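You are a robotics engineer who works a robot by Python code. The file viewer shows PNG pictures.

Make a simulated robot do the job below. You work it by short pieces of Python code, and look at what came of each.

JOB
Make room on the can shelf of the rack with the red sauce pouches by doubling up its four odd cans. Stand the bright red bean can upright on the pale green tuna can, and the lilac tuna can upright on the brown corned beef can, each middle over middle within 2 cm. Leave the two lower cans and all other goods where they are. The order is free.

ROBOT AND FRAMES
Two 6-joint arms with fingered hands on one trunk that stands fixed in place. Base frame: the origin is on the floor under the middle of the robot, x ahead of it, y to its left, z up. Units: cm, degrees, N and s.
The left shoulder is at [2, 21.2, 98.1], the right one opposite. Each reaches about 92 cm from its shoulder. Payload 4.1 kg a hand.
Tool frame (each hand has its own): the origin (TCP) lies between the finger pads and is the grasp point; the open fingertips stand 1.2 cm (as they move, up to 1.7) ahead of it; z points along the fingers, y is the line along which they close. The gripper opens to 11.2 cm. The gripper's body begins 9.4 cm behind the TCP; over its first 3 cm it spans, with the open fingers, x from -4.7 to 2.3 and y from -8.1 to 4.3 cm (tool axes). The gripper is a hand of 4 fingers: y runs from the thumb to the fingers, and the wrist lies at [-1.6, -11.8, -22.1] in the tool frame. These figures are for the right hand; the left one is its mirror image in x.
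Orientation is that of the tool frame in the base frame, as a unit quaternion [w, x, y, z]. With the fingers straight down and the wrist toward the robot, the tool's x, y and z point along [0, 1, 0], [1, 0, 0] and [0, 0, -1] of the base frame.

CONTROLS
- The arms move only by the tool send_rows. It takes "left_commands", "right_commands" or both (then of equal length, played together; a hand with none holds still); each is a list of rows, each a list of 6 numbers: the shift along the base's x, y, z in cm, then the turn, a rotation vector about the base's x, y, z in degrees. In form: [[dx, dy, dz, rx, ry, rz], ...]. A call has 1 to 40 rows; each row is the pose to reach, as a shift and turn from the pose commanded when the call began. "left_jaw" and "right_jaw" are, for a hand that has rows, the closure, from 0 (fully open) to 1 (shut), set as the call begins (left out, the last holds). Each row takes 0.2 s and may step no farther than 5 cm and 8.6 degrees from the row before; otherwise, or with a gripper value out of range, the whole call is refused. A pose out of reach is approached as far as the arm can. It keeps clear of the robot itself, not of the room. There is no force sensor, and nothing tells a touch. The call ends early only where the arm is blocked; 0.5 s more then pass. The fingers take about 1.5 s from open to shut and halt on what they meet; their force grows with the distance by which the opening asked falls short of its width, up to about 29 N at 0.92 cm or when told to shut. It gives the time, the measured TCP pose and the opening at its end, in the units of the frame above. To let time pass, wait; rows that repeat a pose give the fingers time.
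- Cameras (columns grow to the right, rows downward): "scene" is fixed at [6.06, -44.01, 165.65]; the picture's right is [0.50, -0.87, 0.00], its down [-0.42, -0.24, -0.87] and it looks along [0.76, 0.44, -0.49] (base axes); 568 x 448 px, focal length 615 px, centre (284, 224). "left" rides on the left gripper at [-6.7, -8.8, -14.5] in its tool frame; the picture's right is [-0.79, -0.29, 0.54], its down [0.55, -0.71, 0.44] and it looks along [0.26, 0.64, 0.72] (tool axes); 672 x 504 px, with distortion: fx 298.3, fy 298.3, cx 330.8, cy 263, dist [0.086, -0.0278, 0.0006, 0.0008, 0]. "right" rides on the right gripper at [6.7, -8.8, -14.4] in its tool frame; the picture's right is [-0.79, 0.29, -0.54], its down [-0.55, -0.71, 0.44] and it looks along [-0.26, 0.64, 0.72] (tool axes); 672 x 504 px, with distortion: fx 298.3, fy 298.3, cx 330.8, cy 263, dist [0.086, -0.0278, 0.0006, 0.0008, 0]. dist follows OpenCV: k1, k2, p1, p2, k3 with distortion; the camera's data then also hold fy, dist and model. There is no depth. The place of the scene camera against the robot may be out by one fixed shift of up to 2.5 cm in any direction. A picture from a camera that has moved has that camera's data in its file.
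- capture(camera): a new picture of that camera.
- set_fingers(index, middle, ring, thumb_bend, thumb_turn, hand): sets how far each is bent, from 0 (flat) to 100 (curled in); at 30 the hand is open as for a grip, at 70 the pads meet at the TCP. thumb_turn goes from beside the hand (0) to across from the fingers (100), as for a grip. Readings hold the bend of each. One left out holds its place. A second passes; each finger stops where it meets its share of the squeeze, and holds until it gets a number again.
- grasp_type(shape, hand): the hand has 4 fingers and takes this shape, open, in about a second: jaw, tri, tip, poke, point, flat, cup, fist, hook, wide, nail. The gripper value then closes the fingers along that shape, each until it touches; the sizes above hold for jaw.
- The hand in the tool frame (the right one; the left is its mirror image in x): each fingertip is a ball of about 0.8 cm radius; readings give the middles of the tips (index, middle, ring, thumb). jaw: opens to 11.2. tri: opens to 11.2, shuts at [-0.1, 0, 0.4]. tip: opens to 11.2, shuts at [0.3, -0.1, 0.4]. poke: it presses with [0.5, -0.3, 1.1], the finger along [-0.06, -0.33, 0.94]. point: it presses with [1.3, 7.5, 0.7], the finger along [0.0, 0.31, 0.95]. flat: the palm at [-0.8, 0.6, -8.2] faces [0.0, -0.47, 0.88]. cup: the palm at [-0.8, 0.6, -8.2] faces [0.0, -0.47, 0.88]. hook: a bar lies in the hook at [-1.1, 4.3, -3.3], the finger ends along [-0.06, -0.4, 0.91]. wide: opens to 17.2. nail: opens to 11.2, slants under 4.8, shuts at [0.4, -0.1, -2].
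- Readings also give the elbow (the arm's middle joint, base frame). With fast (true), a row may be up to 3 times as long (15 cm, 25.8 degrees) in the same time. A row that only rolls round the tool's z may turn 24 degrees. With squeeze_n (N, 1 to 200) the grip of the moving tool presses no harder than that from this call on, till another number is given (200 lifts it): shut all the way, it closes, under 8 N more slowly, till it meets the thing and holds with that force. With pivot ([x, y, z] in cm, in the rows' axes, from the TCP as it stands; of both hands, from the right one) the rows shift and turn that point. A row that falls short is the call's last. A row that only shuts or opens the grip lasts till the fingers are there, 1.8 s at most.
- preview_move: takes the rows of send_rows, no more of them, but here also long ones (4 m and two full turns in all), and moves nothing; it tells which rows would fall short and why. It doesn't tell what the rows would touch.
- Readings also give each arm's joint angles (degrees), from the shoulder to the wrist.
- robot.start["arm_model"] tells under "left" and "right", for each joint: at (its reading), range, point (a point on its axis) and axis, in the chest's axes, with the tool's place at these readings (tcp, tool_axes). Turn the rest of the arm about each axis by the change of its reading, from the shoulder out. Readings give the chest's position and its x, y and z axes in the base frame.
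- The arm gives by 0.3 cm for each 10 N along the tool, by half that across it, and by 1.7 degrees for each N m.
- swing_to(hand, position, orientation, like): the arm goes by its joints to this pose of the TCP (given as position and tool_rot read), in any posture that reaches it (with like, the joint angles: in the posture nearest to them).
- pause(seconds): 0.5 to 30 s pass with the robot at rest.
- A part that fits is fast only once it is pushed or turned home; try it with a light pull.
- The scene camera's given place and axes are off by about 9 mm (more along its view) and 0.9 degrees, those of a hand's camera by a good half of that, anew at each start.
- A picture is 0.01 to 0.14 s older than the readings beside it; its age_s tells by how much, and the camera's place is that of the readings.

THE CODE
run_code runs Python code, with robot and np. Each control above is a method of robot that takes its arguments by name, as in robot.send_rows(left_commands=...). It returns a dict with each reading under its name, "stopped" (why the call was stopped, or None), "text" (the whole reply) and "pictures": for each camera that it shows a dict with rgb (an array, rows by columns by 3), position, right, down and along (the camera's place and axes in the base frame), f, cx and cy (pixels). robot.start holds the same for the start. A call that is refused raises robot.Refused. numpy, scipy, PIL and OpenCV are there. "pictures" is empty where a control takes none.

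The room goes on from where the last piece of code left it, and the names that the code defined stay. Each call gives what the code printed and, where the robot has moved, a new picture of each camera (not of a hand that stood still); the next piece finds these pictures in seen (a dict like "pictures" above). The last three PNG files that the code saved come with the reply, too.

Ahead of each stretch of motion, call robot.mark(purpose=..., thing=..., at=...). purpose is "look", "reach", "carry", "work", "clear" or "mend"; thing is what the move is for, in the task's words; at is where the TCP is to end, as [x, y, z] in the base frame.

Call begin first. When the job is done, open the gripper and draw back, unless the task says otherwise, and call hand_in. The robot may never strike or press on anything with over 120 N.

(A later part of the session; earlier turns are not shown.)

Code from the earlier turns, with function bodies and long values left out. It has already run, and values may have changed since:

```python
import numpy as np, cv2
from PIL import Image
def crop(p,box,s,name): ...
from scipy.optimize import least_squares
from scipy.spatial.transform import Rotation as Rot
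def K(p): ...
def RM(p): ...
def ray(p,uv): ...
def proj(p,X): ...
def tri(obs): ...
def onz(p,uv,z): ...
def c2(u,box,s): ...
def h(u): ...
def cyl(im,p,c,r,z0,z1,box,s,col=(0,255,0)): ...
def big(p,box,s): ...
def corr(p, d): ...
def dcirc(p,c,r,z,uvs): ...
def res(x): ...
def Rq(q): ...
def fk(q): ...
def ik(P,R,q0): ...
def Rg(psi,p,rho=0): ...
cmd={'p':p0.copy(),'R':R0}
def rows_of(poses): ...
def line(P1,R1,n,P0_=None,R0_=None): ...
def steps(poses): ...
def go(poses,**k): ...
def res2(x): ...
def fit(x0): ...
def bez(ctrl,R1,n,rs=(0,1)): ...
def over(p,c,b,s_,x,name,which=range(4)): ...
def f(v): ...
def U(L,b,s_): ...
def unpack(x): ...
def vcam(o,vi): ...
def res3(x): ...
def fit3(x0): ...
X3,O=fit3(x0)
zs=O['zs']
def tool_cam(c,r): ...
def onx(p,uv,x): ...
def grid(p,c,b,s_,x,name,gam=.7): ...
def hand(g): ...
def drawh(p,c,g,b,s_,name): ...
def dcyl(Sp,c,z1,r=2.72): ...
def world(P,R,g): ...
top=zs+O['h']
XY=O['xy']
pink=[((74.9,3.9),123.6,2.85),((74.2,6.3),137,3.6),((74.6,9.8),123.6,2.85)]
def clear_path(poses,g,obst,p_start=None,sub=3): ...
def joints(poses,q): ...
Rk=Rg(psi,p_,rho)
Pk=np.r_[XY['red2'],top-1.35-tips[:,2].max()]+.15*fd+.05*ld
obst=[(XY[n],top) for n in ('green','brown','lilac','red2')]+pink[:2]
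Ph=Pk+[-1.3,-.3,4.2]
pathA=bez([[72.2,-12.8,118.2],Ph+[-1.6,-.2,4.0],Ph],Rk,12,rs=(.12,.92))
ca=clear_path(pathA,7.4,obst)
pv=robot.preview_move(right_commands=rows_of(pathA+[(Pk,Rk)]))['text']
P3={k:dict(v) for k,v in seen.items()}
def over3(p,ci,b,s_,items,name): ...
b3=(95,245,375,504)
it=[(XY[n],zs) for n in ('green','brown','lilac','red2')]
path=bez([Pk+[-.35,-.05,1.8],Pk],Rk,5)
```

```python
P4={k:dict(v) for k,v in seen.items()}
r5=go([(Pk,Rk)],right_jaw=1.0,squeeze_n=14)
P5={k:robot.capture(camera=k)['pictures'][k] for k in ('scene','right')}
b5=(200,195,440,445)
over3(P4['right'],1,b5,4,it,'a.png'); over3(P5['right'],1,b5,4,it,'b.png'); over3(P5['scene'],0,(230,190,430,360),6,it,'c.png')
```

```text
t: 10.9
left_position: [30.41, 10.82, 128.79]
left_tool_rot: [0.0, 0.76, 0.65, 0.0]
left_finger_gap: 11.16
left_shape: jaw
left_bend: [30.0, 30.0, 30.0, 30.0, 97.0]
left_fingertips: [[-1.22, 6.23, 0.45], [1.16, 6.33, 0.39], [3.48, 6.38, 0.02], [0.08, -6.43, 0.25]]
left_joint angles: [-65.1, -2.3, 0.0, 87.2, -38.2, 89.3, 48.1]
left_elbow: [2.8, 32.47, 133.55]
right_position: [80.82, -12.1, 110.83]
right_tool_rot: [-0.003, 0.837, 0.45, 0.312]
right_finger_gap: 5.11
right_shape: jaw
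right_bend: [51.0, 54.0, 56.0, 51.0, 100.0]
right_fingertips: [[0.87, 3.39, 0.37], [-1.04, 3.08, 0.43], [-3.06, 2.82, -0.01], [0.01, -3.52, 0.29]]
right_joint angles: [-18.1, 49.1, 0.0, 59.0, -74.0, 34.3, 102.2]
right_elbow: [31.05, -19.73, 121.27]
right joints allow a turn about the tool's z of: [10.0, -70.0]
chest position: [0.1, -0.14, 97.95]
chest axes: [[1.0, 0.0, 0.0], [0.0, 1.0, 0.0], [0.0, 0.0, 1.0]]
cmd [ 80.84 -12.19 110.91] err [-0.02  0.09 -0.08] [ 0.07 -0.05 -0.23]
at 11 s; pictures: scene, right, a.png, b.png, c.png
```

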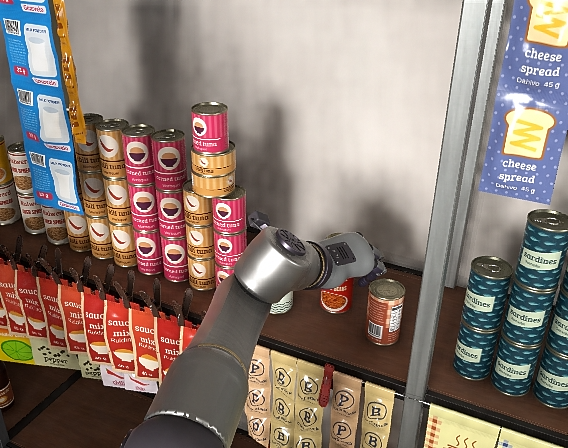

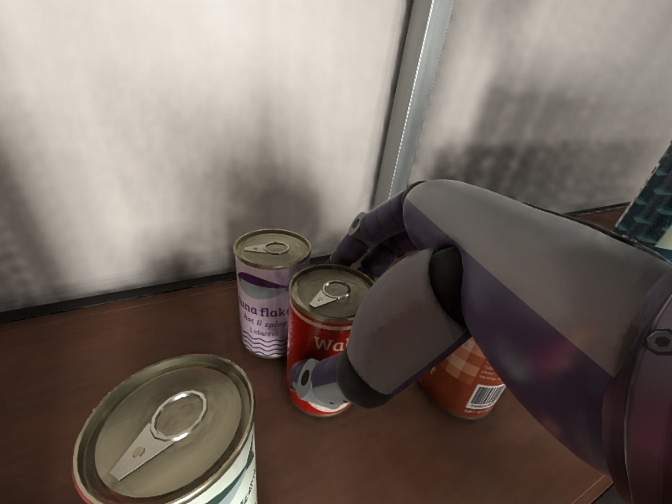

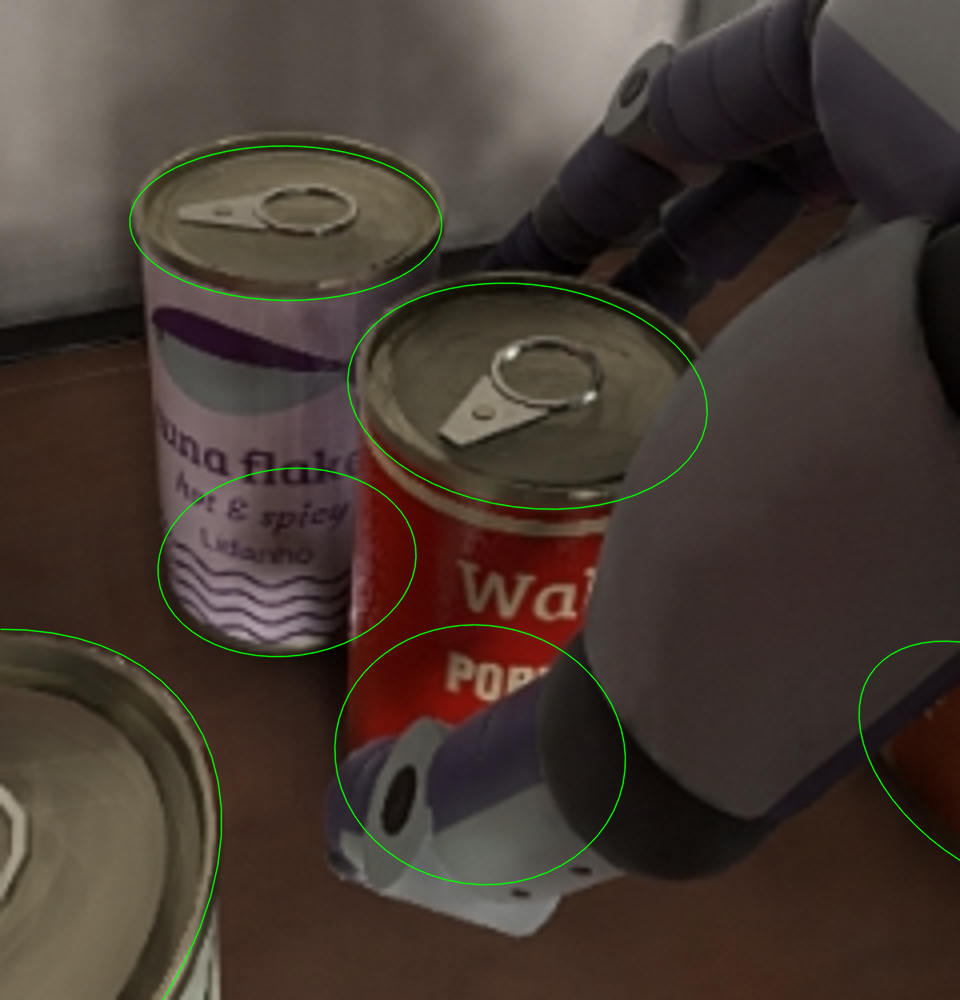

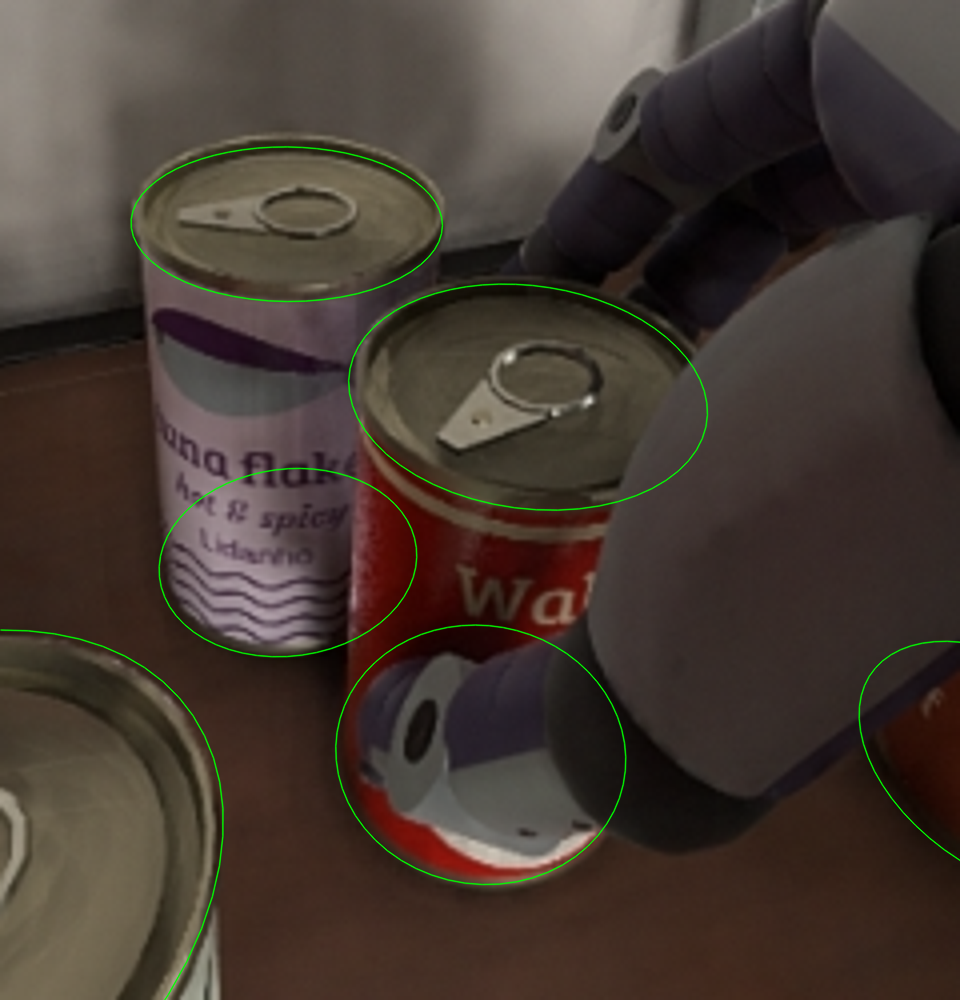

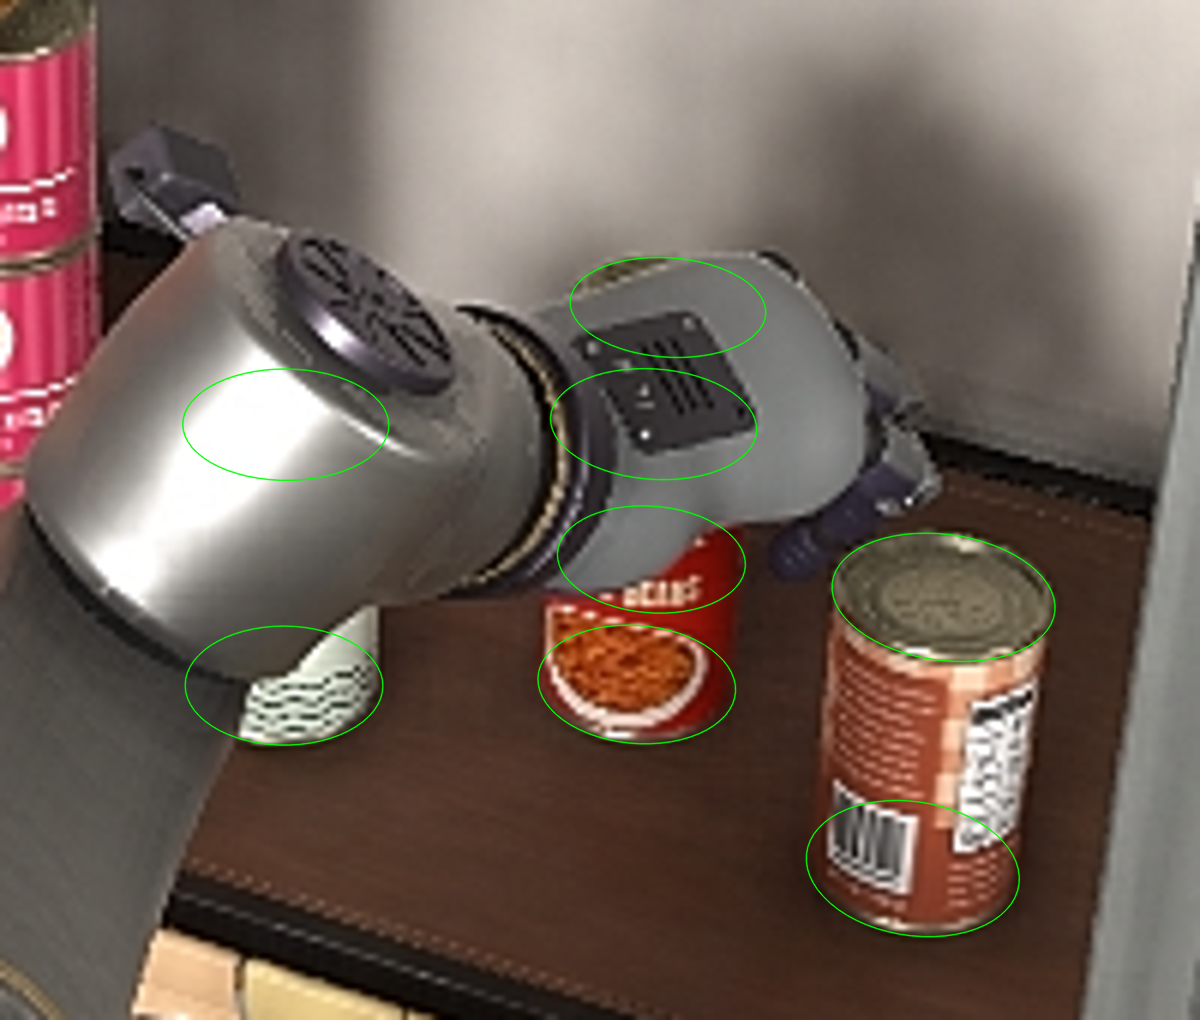

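```python
c=robot.capture(camera='scene'); print(c['text'])
r5b=c if 'right_position' in c else r5
Rm=Rq(r5b['right_tool_rot']); tw=np.array(r5b['right_position'])+Rm.apply(np.array(r5b['right_fingertips']))
print(np.hypot(*(tw[:,:2]-XY['red2']).T),tw[:,2]-zs,np.degrees(np.arctan2(tw[:,1]-XY['red2'][1],tw[:,0]-XY['red2'][0])))
crop(c['pictures']['scene'],(300,230,420,330),9,'a.png')
```

```text
taken
[3.3  3.13 3.86 3.46] [7.08 5.95 5.17 4.79] [-18.06 -46.15 -76.01 135.54]
at 11 s; pictures: a.png
```

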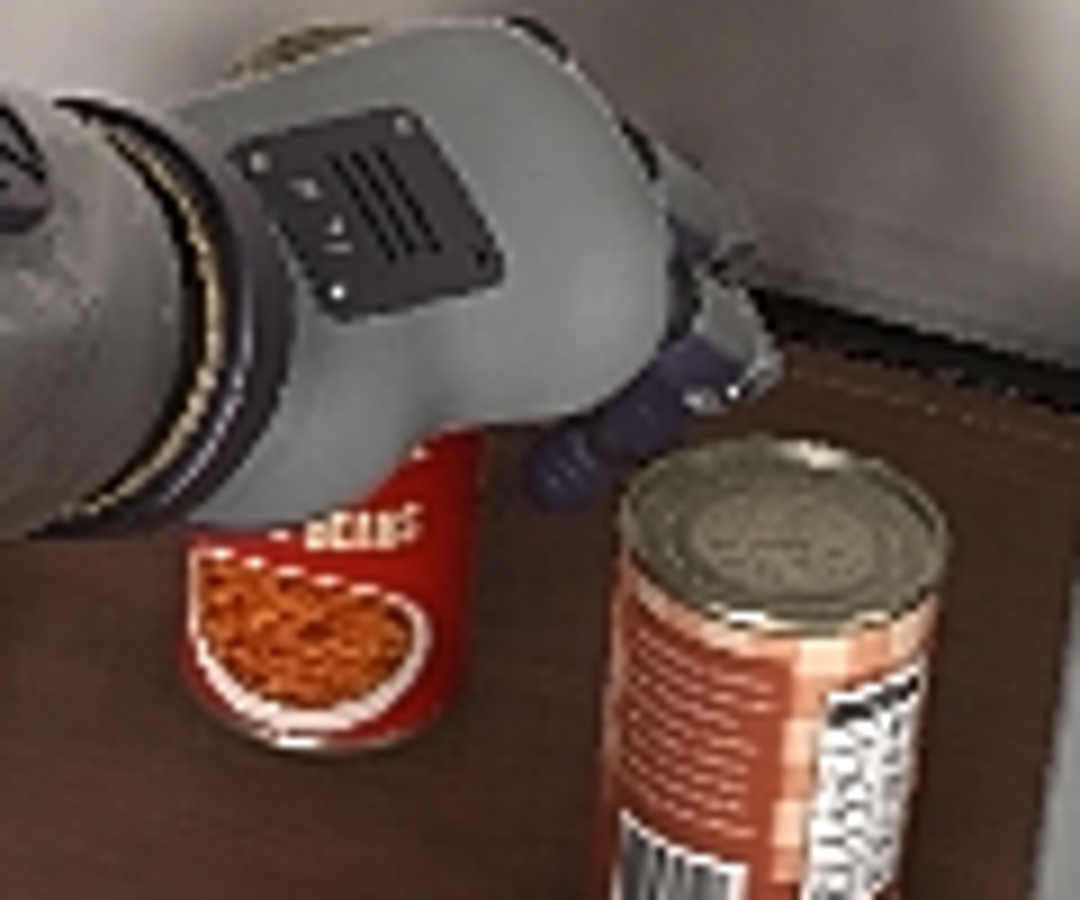

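```python
offR=Rm.inv().apply(np.r_[XY['red2'],zs]-r5['right_position']); axR=Rm.inv().apply([0,0,1]); print(offR,axR)
Pl=np.array([76.3,-10.8,120.9]); Rpl=Rg(56,57,16)
path=bez([Pk+[-.8,0,5],[76.8,-12.2,120.2],Pl],Rpl,8,rs=(.4,1))
print(np.c_[np.array([p for p,_ in path]),clear_path(path,5.2,obst[:3]+pink[:2]),[np.linalg.norm((p+R.apply(offR))[:2]-XY['green']) for p,R in path]])
pv=robot.preview_move(right_commands=rows_of(path))['text']; print(pv)
if 'fall short' not in pv:
    robot.mark(purpose='carry',thing='bright red bean can',at=list(map(float,Pl)))
    r6=go(path)
```

```text
[-3.33 -1.54  4.74] [ 0.52  0.28 -0.81]
[[ 80.71 -12.19 111.63   1.85   0.93   0.64   6.66   7.78   9.71]
 [ 80.4  -12.18 112.88   1.86   1.45   0.74   6.82   7.85   9.55]
 [ 79.85 -12.17 114.5    1.91   2.08   1.43   7.29   8.     9.29]
 [ 79.08 -12.11 116.29   2.33   2.73   2.91   8.21   8.28   8.93]
 [ 78.18 -11.96 118.01   2.99   3.5    4.67   9.56   8.77   8.5 ]
 [ 77.3  -11.7  119.46   4.03   4.59   6.25   9.71   9.32   8.03]
 [ 76.62 -11.27 120.46   5.04   5.74   7.52   9.46   9.72   7.52]
 [ 76.3  -10.8  120.9    5.67   6.62   8.32   9.06   9.8    7.02]]
every row is in reach
right fingertips at the last pose, as now bent (base frame): [[79.5, -11.8, 122.0], [78.5, -13.2, 120.9], [77.4, -14.7, 120.1], [73.6, -8.8, 119.7]]
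t: 12.9
left_position: [30.42, 10.81, 128.78]
left_tool_rot: [0.0, 0.76, 0.65, 0.0]
left_finger_gap: 11.16
left_shape: jaw
left_bend: [30.0, 30.0, 30.0, 30.0, 97.0]
left_fingertips: [[-1.22, 6.23, 0.45], [1.16, 6.33, 0.39], [3.48, 6.38, 0.02], [0.08, -6.43, 0.25]]
left_joint angles: [-65.1, -2.3, 0.0, 87.2, -38.2, 89.3, 48.1]
left_elbow: [2.8, 32.47, 133.55]
right_position: [76.25, -10.79, 121.05]
right_tool_rot: [-0.015, 0.819, 0.481, 0.313]
right_finger_gap: 4.49
right_shape: jaw
right_bend: [55.0, 54.0, 57.0, 54.0, 100.0]
right_fingertips: [[0.89, 2.87, 0.39], [-1.04, 3.08, 0.43], [-3.07, 2.53, -0.05], [0.01, -3.15, 0.34]]
right_joint angles: [-24.4, 43.9, 0.0, 49.3, -55.7, 43.4, 80.3]
right_elbow: [27.95, -18.85, 124.86]
right joints allow a turn about the tool's z of: [10.0, -30.0]
chest position: [0.1, -0.15, 97.95]
chest axes: [[1.0, 0.0, 0.0], [0.0, 1.0, 0.0001], [0.0, -0.0001, 1.0]]
cmd [ 76.3 -10.8 120.9] err [-0.05  0.01  0.15] [ 0.17 -0.18  0.1 ]
at 13 s; pictures: scene, right
```

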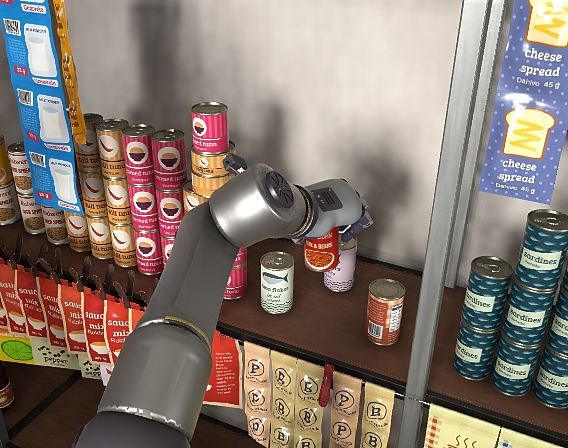

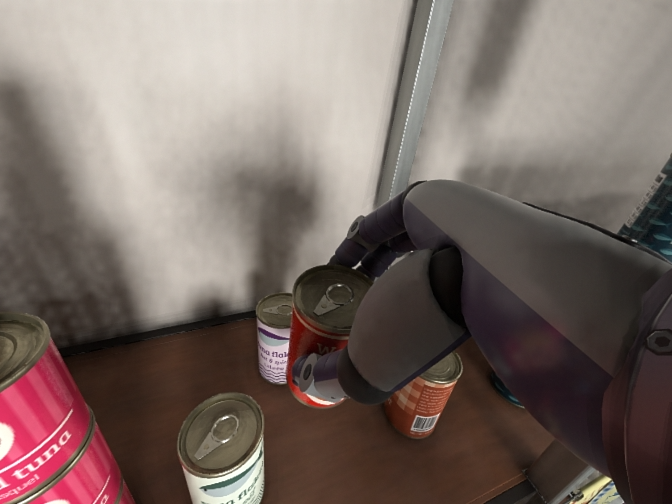

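```python
P6={k:robot.capture(camera=k)['pictures'][k] for k in ('scene','right','left')}
def circ3(c,ax,r,n=90):
    ax=ax/np.linalg.norm(ax); e1=np.cross(ax,[0,1,0.]); e1/=np.linalg.norm(e1); e2=np.cross(ax,e1); t=np.linspace(0,2*np.pi,n)
    return c+r*(np.cos(t)[:,None]*e1+np.sin(t)[:,None]*e2)
def drawcan(p,ci,b,s_,cans,name,gam=.75):
    im=(255*(big(p,b,s_)/255.)**gam).astype(np.uint8); c=corr(p,O['cam'][ci])
    for bot,ax in cans:
        for k in (0,O['h']):
            u=(proj(c,circ3(bot+k*ax,ax,O['r']))-b[:2]+.5)*s_-.5
            cv2.polylines(im,[np.round(u*16).astype(np.int32)],True,(0,255,0),1,cv2.LINE_AA,4)
    Image.fromarray(im).save(name)
R6=Rq(r6['right_tool_rot']); bot=np.array(r6['right_position'])+R6.apply(offR); ax=R6.apply(axR)
b6=(255,235,415,425); bs6=(270,190,390,300)
drawcan(P6['right'],1,b6,6,[(bot,ax)],'a.png'); drawcan(P6['scene'],0,bs6,9,[(bot,ax)],'b.png'); drawcan(P6['left'],2,(290,0,450,160),6,[(bot,ax)],'c.png',1)
```

```text
at 13 s; pictures: a.png, b.png, c.png
```

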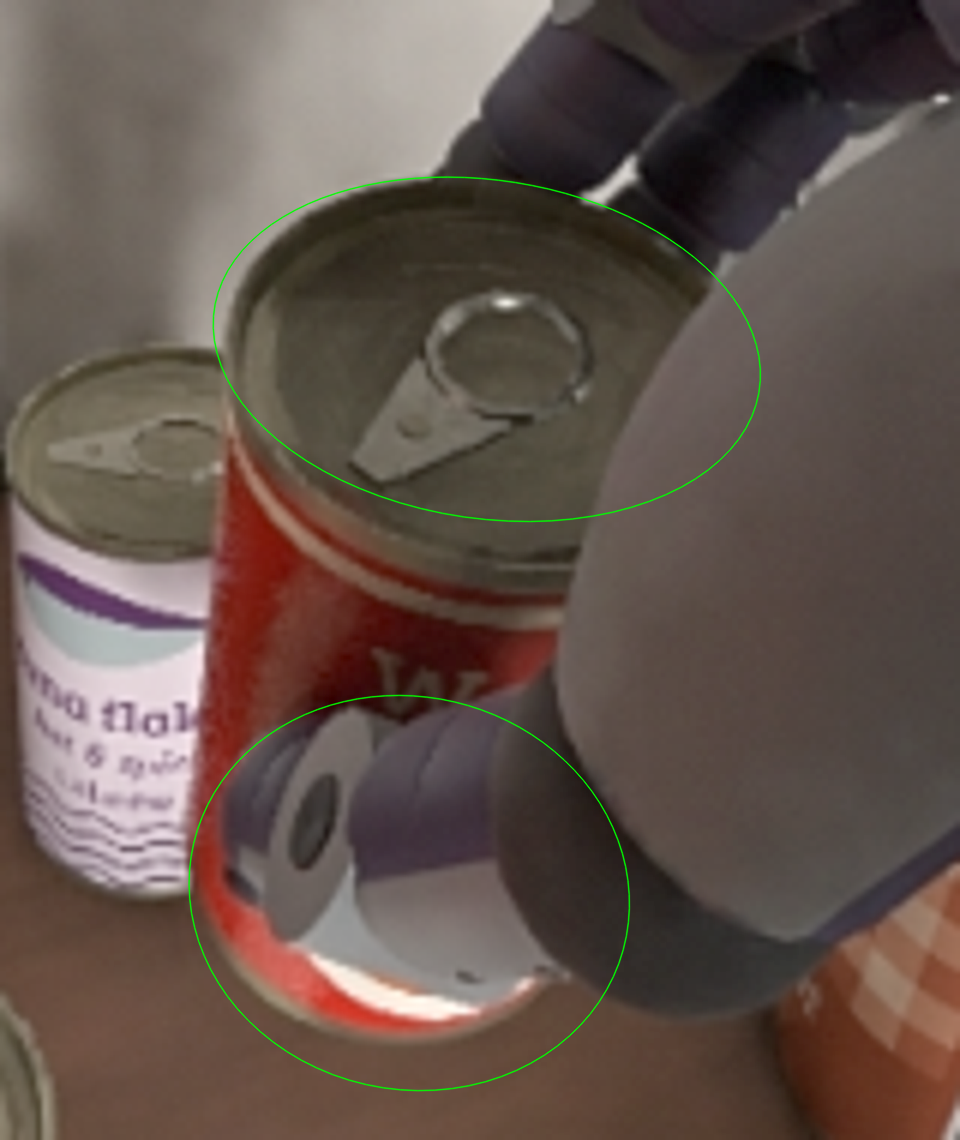

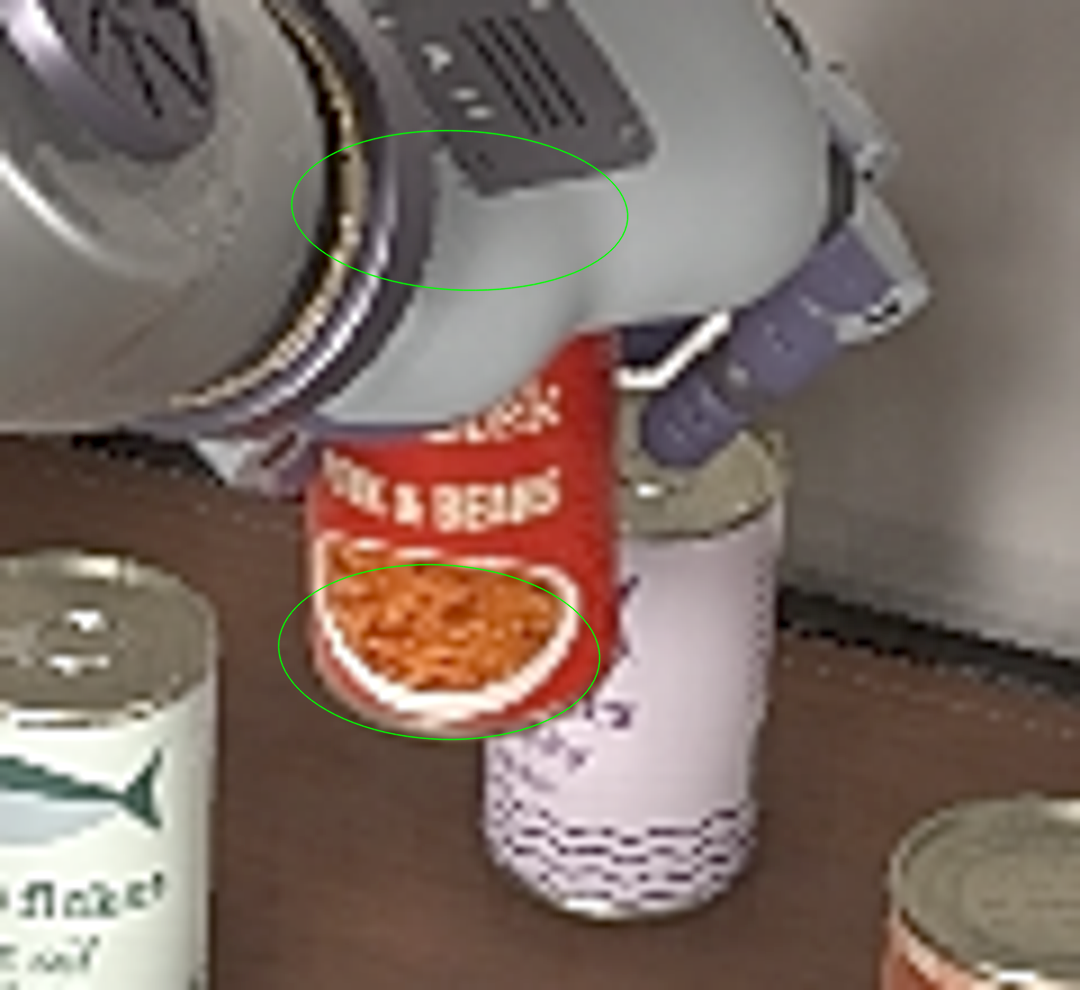

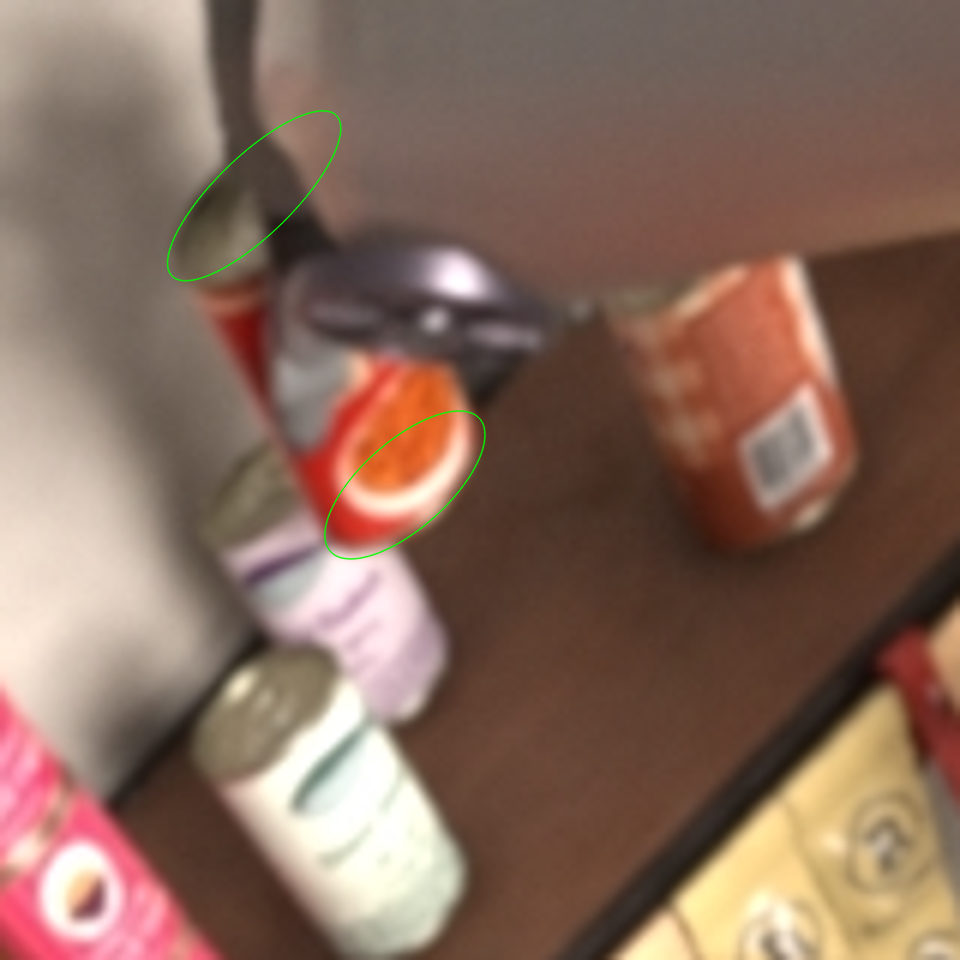

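```python
def dcurve(u,uvs):
    a=u[:-1];b=u[1:]-a; out=[]
    for w in uvs:
        s=np.clip(((w-a)*b).sum(1)/(b*b).sum(1),0,1); dv=w-a-s[:,None]*b
        i=np.argmin((dv**2).sum(1)); out.append((b[i,0]*dv[i,1]-b[i,1]*dv[i,0])/np.linalg.norm(b[i]))
    return out
def fitcan(obs,bot0):
    def f(v):
        ax=np.array([v[3],v[4],1]); ax/=np.linalg.norm(ax); r=[]
        for c,T,B,Sd in obs:
            if len(T): r+=dcurve(proj(c,circ3(v[:3]+O['h']*ax,ax,O['r'],181)),T)
            if len(B): r+=dcurve(proj(c,circ3(v[:3],ax,O['r']-.04,181)),B)
            for w in Sd:
                o,d=ray(c,w); n=np.cross(d,ax); n/=np.linalg.norm(n)
                r.append((abs((v[:3]-o)@n)-(O['r']-.06))*c['f']/np.linalg.norm(v[:3]-o))
        return np.array(r)
    s=least_squares(f,np.r_[bot0,0,0],loss='soft_l1'); v=s.x; ax=np.array([v[3],v[4],1]); ax/=np.linalg.norm(ax)
    sd=np.sqrt(np.diag(np.linalg.inv(s.jac.T@s.jac)))*.7
    print('bottom',v[:3],'axis',np.round(ax*1000),'tilt',np.degrees(np.arccos(ax[2])),'sd',sd[:3],np.degrees(sd[3:]),'rms',np.sqrt((s.fun**2).mean())); return v[:3],ax
cr=corr(P6['right'],O['cam'][1]); csn=corr(P6['scene'],O['cam'][0])
ob6=[(cr,U([(228,350),(240,285),(290,225),(370,187),(450,177),(540,186),(630,218),(700,265),(245,430),(300,500),(380,557),(470,590),(555,597)],b6,6),U([(190,880),(215,950),(270,1003),(340,1035),(410,1045),(480,1030),(535,995)],b6,6),U([(215,560),(200,720)],b6,6)),
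(csn,[],U([(315,655),(350,708),(440,738),(530,725),(590,695),(622,640)],bs6,9),U([(308,500),(310,600),(617,400),(620,550)],bs6,9))]
fitcan(ob6[:1],bot); bot6,ax6=fitcan(ob6,bot)
drawcan(P6['right'],1,b6,6,[(bot6,ax6)],'a.png'); drawcan(P6['scene'],0,bs6,9,[(bot6,ax6)],'b.png')
tw=np.array(r6['right_position'])+R6.apply(np.array(r6['right_fingertips']))-bot6
print(tw@ax6,np.linalg.norm(tw-np.outer(tw@ax6,ax6),axis=1))
offR=R6.inv().apply(bot6-r6['right_position']); axR=R6.inv().apply(ax6); print(offR,axR)
def upright(R,axT):
    a=R.apply(axT); n=np.cross(a,[0,0,1]); return Rot.from_rotvec(n/np.linalg.norm(n)*np.arccos(a[2]))*R
for dpsi in (-10,-5,0,5,10,15):
    R=Rot.from_euler('z',dpsi,degrees=True)*upright(cmd['R'],axR)
    o=[]
    for dz in (1.2,0):
        P=np.r_[XY['green'],top+dz]-R.apply(offR); q,e=ik(P,R,np.array(r6['right_joint angles'])); o.append(np.r_[q[3:],e])
    W=world(P,R,7.4); print(dpsi,P,o,[round(dcyl(W,*k),1) for k in pink],R.apply([-1.6,-11.8,-22.1]))
```

```text
bottom [ 76.89 -11.01 115.15] axis [-144.   -4.  990.] tilt 8.281565262545822 sd [0.04 0.04 0.05] [0.28 0.27] rms 0.3705802662390237
bottom [ 76.95 -11.07 115.05] axis [-140.    1.  990.] tilt 8.036438119996346 sd [0.04 0.03 0.05] [0.28 0.27] rms 0.551639044700559
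[6.59 5.67 5.03 5.24] [3.06 3.17 3.62 3.13]
[-3.14 -0.95  5.08] [ 0.47  0.16 -0.87]
-10 [ 75.96  -3.8  119.35] [array([ 23.6 , -55.86,  64.03,  82.18,   1.91]), array([ 23.57, -55.61,  64.26,  82.29,   1.49])] [np.float64(1.3), np.float64(2.3), np.float64(6.9)] [-18.92   1.22  16.45]
-5 [ 75.94  -3.78 119.35] [array([ 23.18, -51.66,  61.97,  76.24,   1.65]), array([ 23.14, -51.38,  62.18,  76.27,   1.23])] [np.float64(1.7), np.float64(3.0), np.float64(7.2)] [-18.96  -0.43  16.45]
0 [ 75.92  -3.77 119.35] [array([ 22.62, -47.04,  60.12,  69.94,   1.5 ]), array([ 22.57, -46.72,  60.32,  69.89,   1.08])] [np.float64(2.1), np.float64(3.3), np.float64(7.6)] [-18.85  -2.08  16.45]
5 [ 75.89  -3.76 119.35] [array([ 21.91, -42.02,  58.56,  63.32,   1.45]), array([ 21.84, -41.66,  58.75,  63.18,   1.03])] [np.float64(2.5), np.float64(3.7), np.float64(7.9)] [-18.59  -3.72  16.45]
10 [ 75.87  -3.75 119.35] [array([ 21.03, -36.67,  57.36,  56.46,   1.51]), array([ 20.95, -36.27,  57.54,  56.22,   1.09])] [np.float64(2.9), np.float64(4.1), np.float64(8.3)] [-18.2   -5.32  16.45]
15 [ 75.84  -3.74 119.35] [array([ 19.99, -31.09,  56.56,  49.45,   1.67]), array([ 19.9 , -30.64,  56.74,  49.12,   1.25])] [np.float64(3.3), np.float64(4.5), np.float64(8.7)] [-17.67  -6.89  16.45]
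at 13 s; pictures: a.png, b.png
```

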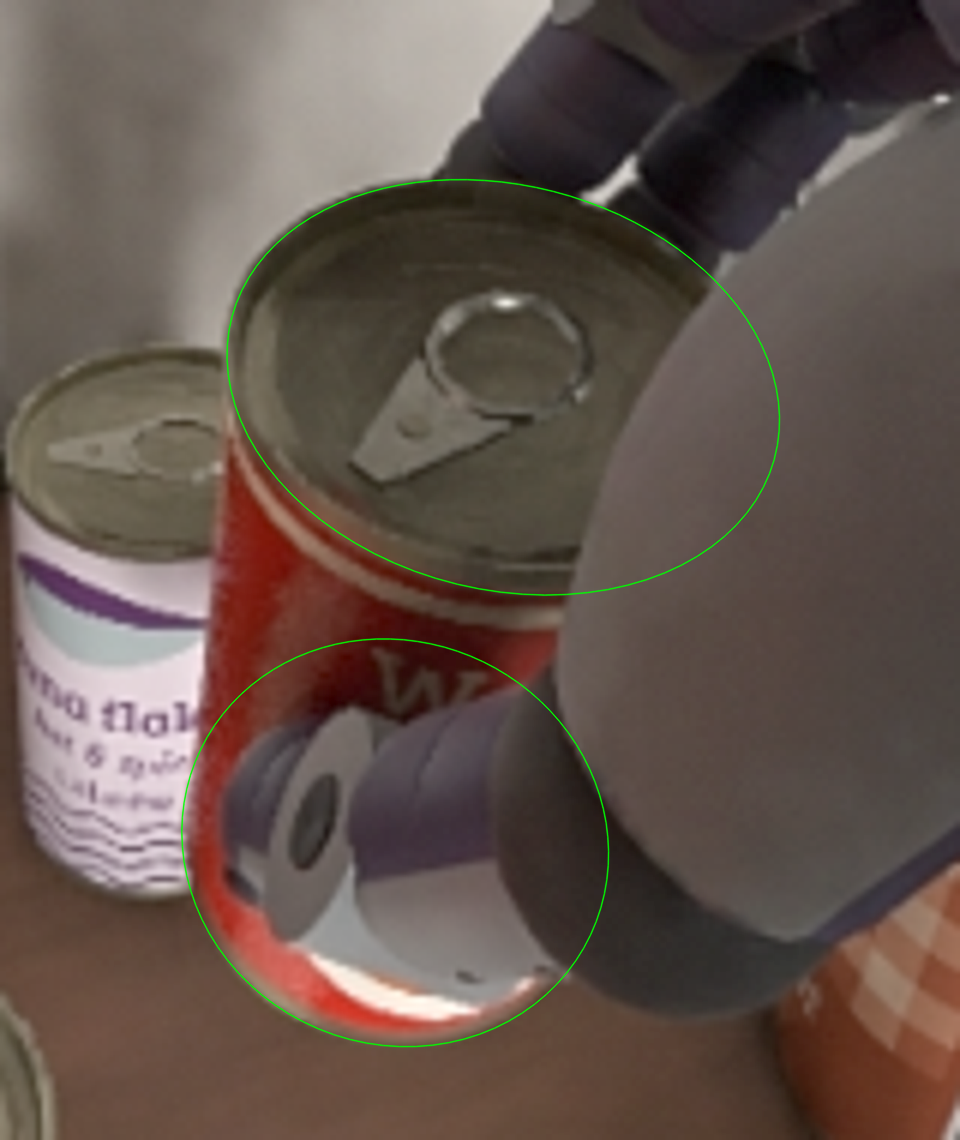

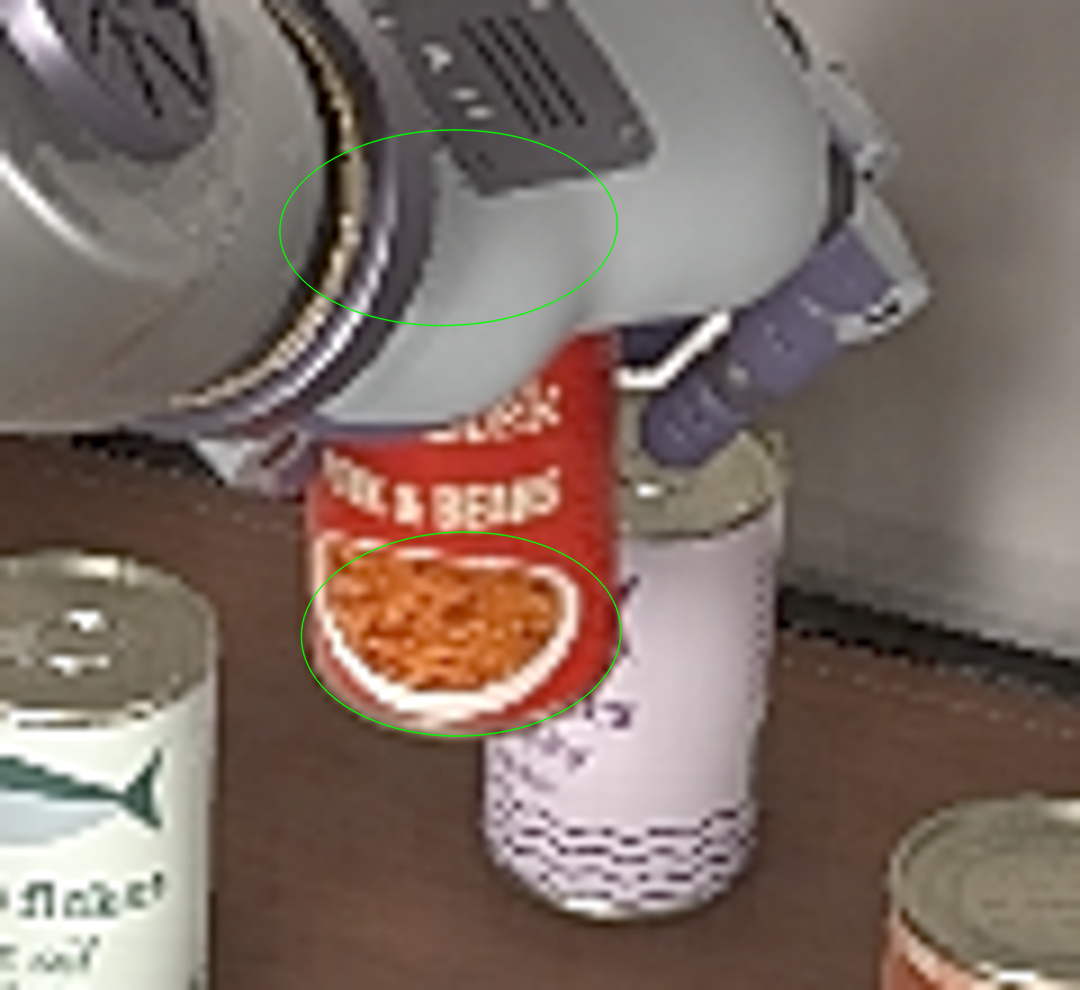

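```python
def partial(R,axT,frac):
    a=R.apply(axT); n=np.cross(a,[0,0,1]); return Rot.from_rotvec(frac*n/np.linalg.norm(n)*np.arccos(a[2]))*R
q6=np.array(r6['right_joint angles'])
print(fk(q6)[0]-r6['right_position'])
for fr in (.2,.3,.4,.5,.6,.7):
  for dpsi in (0,4):
    R=Rot.from_euler('z',dpsi,degrees=True)*partial(cmd['R'],axR,fr); o=[]
    for dx,dz in ((-.3,1.0),(0,0),(-.4,0)):
        P=np.r_[XY['green']+[dx,0],top+dz]-R.apply(offR); q,e=ik(P,R,q6)
        t=robot.preview_move(right_commands=rows_of([(P,R)]))['text'].split('\n')[0]
        o.append('%.0f/%.2f %s'%(q[3],e,'ok' if 'every' in t else t[t.find('short by'):][:36]))
    print(fr,dpsi,o)
```

```text
[ 0.13 -0.19 -0.26]
0.2 0 ['45/0.00 ok', '48/0.00 ok', '51/0.00 ok']
0.2 4 ['46/0.00 ok', '49/0.00 ok', '52/0.00 ok']
0.3 0 ['41/0.00 ok', '45/0.00 ok', '48/0.00 ok']
0.3 4 ['42/0.00 ok', '45/0.00 ok', '48/0.00 ok']
0.4 0 ['35/0.00 ok', '40/0.00 ok', '44/0.00 ok']
0.4 4 ['36/0.00 ok', '41/0.00 ok', '44/0.00 ok']
0.5 0 ['23/0.03 ok', '34/0.00 ok', '39/0.00 ok']
0.5 4 ['27/0.00 ok', '35/0.00 ok', '40/0.00 ok']
0.6 0 ['23/0.28 short by 1.0 cm and 1.0 degrees; no ', '23/0.08 ok', '32/0.00 ok']
0.6 4 ['22/0.22 short by 0.9 cm and 1.0 degrees; no ', '22/0.02 ok', '34/0.00 ok']
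0.7 0 ['23/0.53 short by 1.8 cm and 2.0 degrees; no ', '23/0.33 short by 1.2 cm and 1.0 degrees; no ', '23/0.13 ok']
0.7 4 ['22/0.47 short by 1.7 cm and 2.0 degrees; no ', '22/0.27 short by 1.0 cm and 1.0 degrees; no ', '22/0.07 ok']
at 13 s; pictures: scene
```

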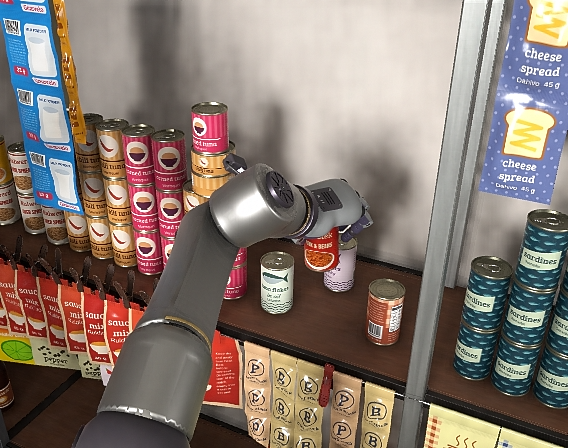

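```python
Rbase=cmd['R']
Rh=Rot.from_euler('z',3,degrees=True)*partial(Rbase,axR,.4)
Phv=np.r_[XY['green']+[-.2,0],top+1.0]-Rh.apply(offR)
path=bez([[75.7,-7.5,120.8],Phv+[0,-1,.15],Phv],Rh,6)
print(np.c_[np.array([p for p,_ in path]),clear_path(path,5.0,pink)])
pv=robot.preview_move(right_commands=rows_of(path))['text']; print(pv)
if 'fall short' not in pv:
    robot.mark(purpose='carry',thing='bright red bean can',at=list(map(float,Phv)))
    r7=go(path)
    P7={k:robot.capture(camera=k)['pictures'][k] for k in ('scene','right','left')}
    R7=Rq(r7['right_tool_rot']); bot=np.array(r7['right_position'])+R7.apply(offR); ax=R7.apply(axR); print(bot,ax)
    G=(np.r_[XY['green'],zs],np.array([0,0,1.]))
    b7=(255,235,415,465); bs7=(230,200,340,325)
    drawcan(P7['right'],1,b7,5,[(bot,ax),G],'a.png'); drawcan(P7['scene'],0,bs7,8,[(bot,ax),G],'b.png'); drawcan(P7['left'],2,(260,30,400,170),6,[(bot,ax),G],'c.png',1)
```

```text
[[ 76.18 -10.12 120.88   8.46   9.38  14.25]
 [ 75.95  -8.87 120.82   7.29   8.65  13.09]
 [ 75.67  -7.29 120.71   5.82   7.33  11.6 ]
 [ 75.42  -5.71 120.57   4.4    5.84  10.11]
 [ 75.25  -4.46 120.44   3.3    4.67   8.93]
 [ 75.21  -3.78 120.35   2.7    4.02   8.28]]
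every row is in reach
right fingertips at the last pose, as now bent (base frame): [[78.1, -4.4, 121.2], [77.6, -6.0, 120.2], [76.3, -7.5, 119.4], [72.6, -2.1, 119.4]]
t: 14.6
left_position: [30.41, 10.82, 128.78]
left_tool_rot: [0.0, 0.76, 0.65, 0.0]
left_finger_gap: 11.16
left_shape: jaw
left_bend: [30.0, 30.0, 30.0, 30.0, 97.0]
left_fingertips: [[-1.22, 6.23, 0.45], [1.16, 6.33, 0.39], [3.48, 6.38, 0.02], [0.08, -6.43, 0.25]]
left_joint angles: [-65.2, -2.3, 0.0, 87.2, -38.2, 89.3, 48.1]
left_elbow: [2.8, 32.47, 133.55]
right_position: [75.15, -3.94, 120.35]
right_tool_rot: [-0.034, 0.815, 0.501, 0.288]
right_finger_gap: 4.45
right_shape: jaw
right_bend: [55.0, 54.0, 57.0, 54.0, 100.0]
right_fingertips: [[0.89, 2.87, 0.39], [-1.04, 3.08, 0.43], [-3.07, 2.53, -0.05], [0.01, -3.15, 0.34]]
right_joint angles: [-30.0, 50.8, 0.0, 37.5, -50.1, 51.5, 74.5]
right_elbow: [28.97, -13.78, 122.82]
right joints allow a turn about the tool's z of: [0.0, -30.0]
chest position: [0.1, -0.14, 97.95]
chest axes: [[1.0, 0.0, 0.0], [0.0, 1.0, 0.0], [0.0, 0.0, 1.0]]
cmd [ 75.21  -3.78 120.35] err [-0.06 -0.16  0.  ] [-0.13 -0.1  -0.08]
[ 75.53  -4.22 114.32] [-0.08  0.    1.  ]
at 15 s; pictures: scene, right, a.png, b.png, c.png
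```

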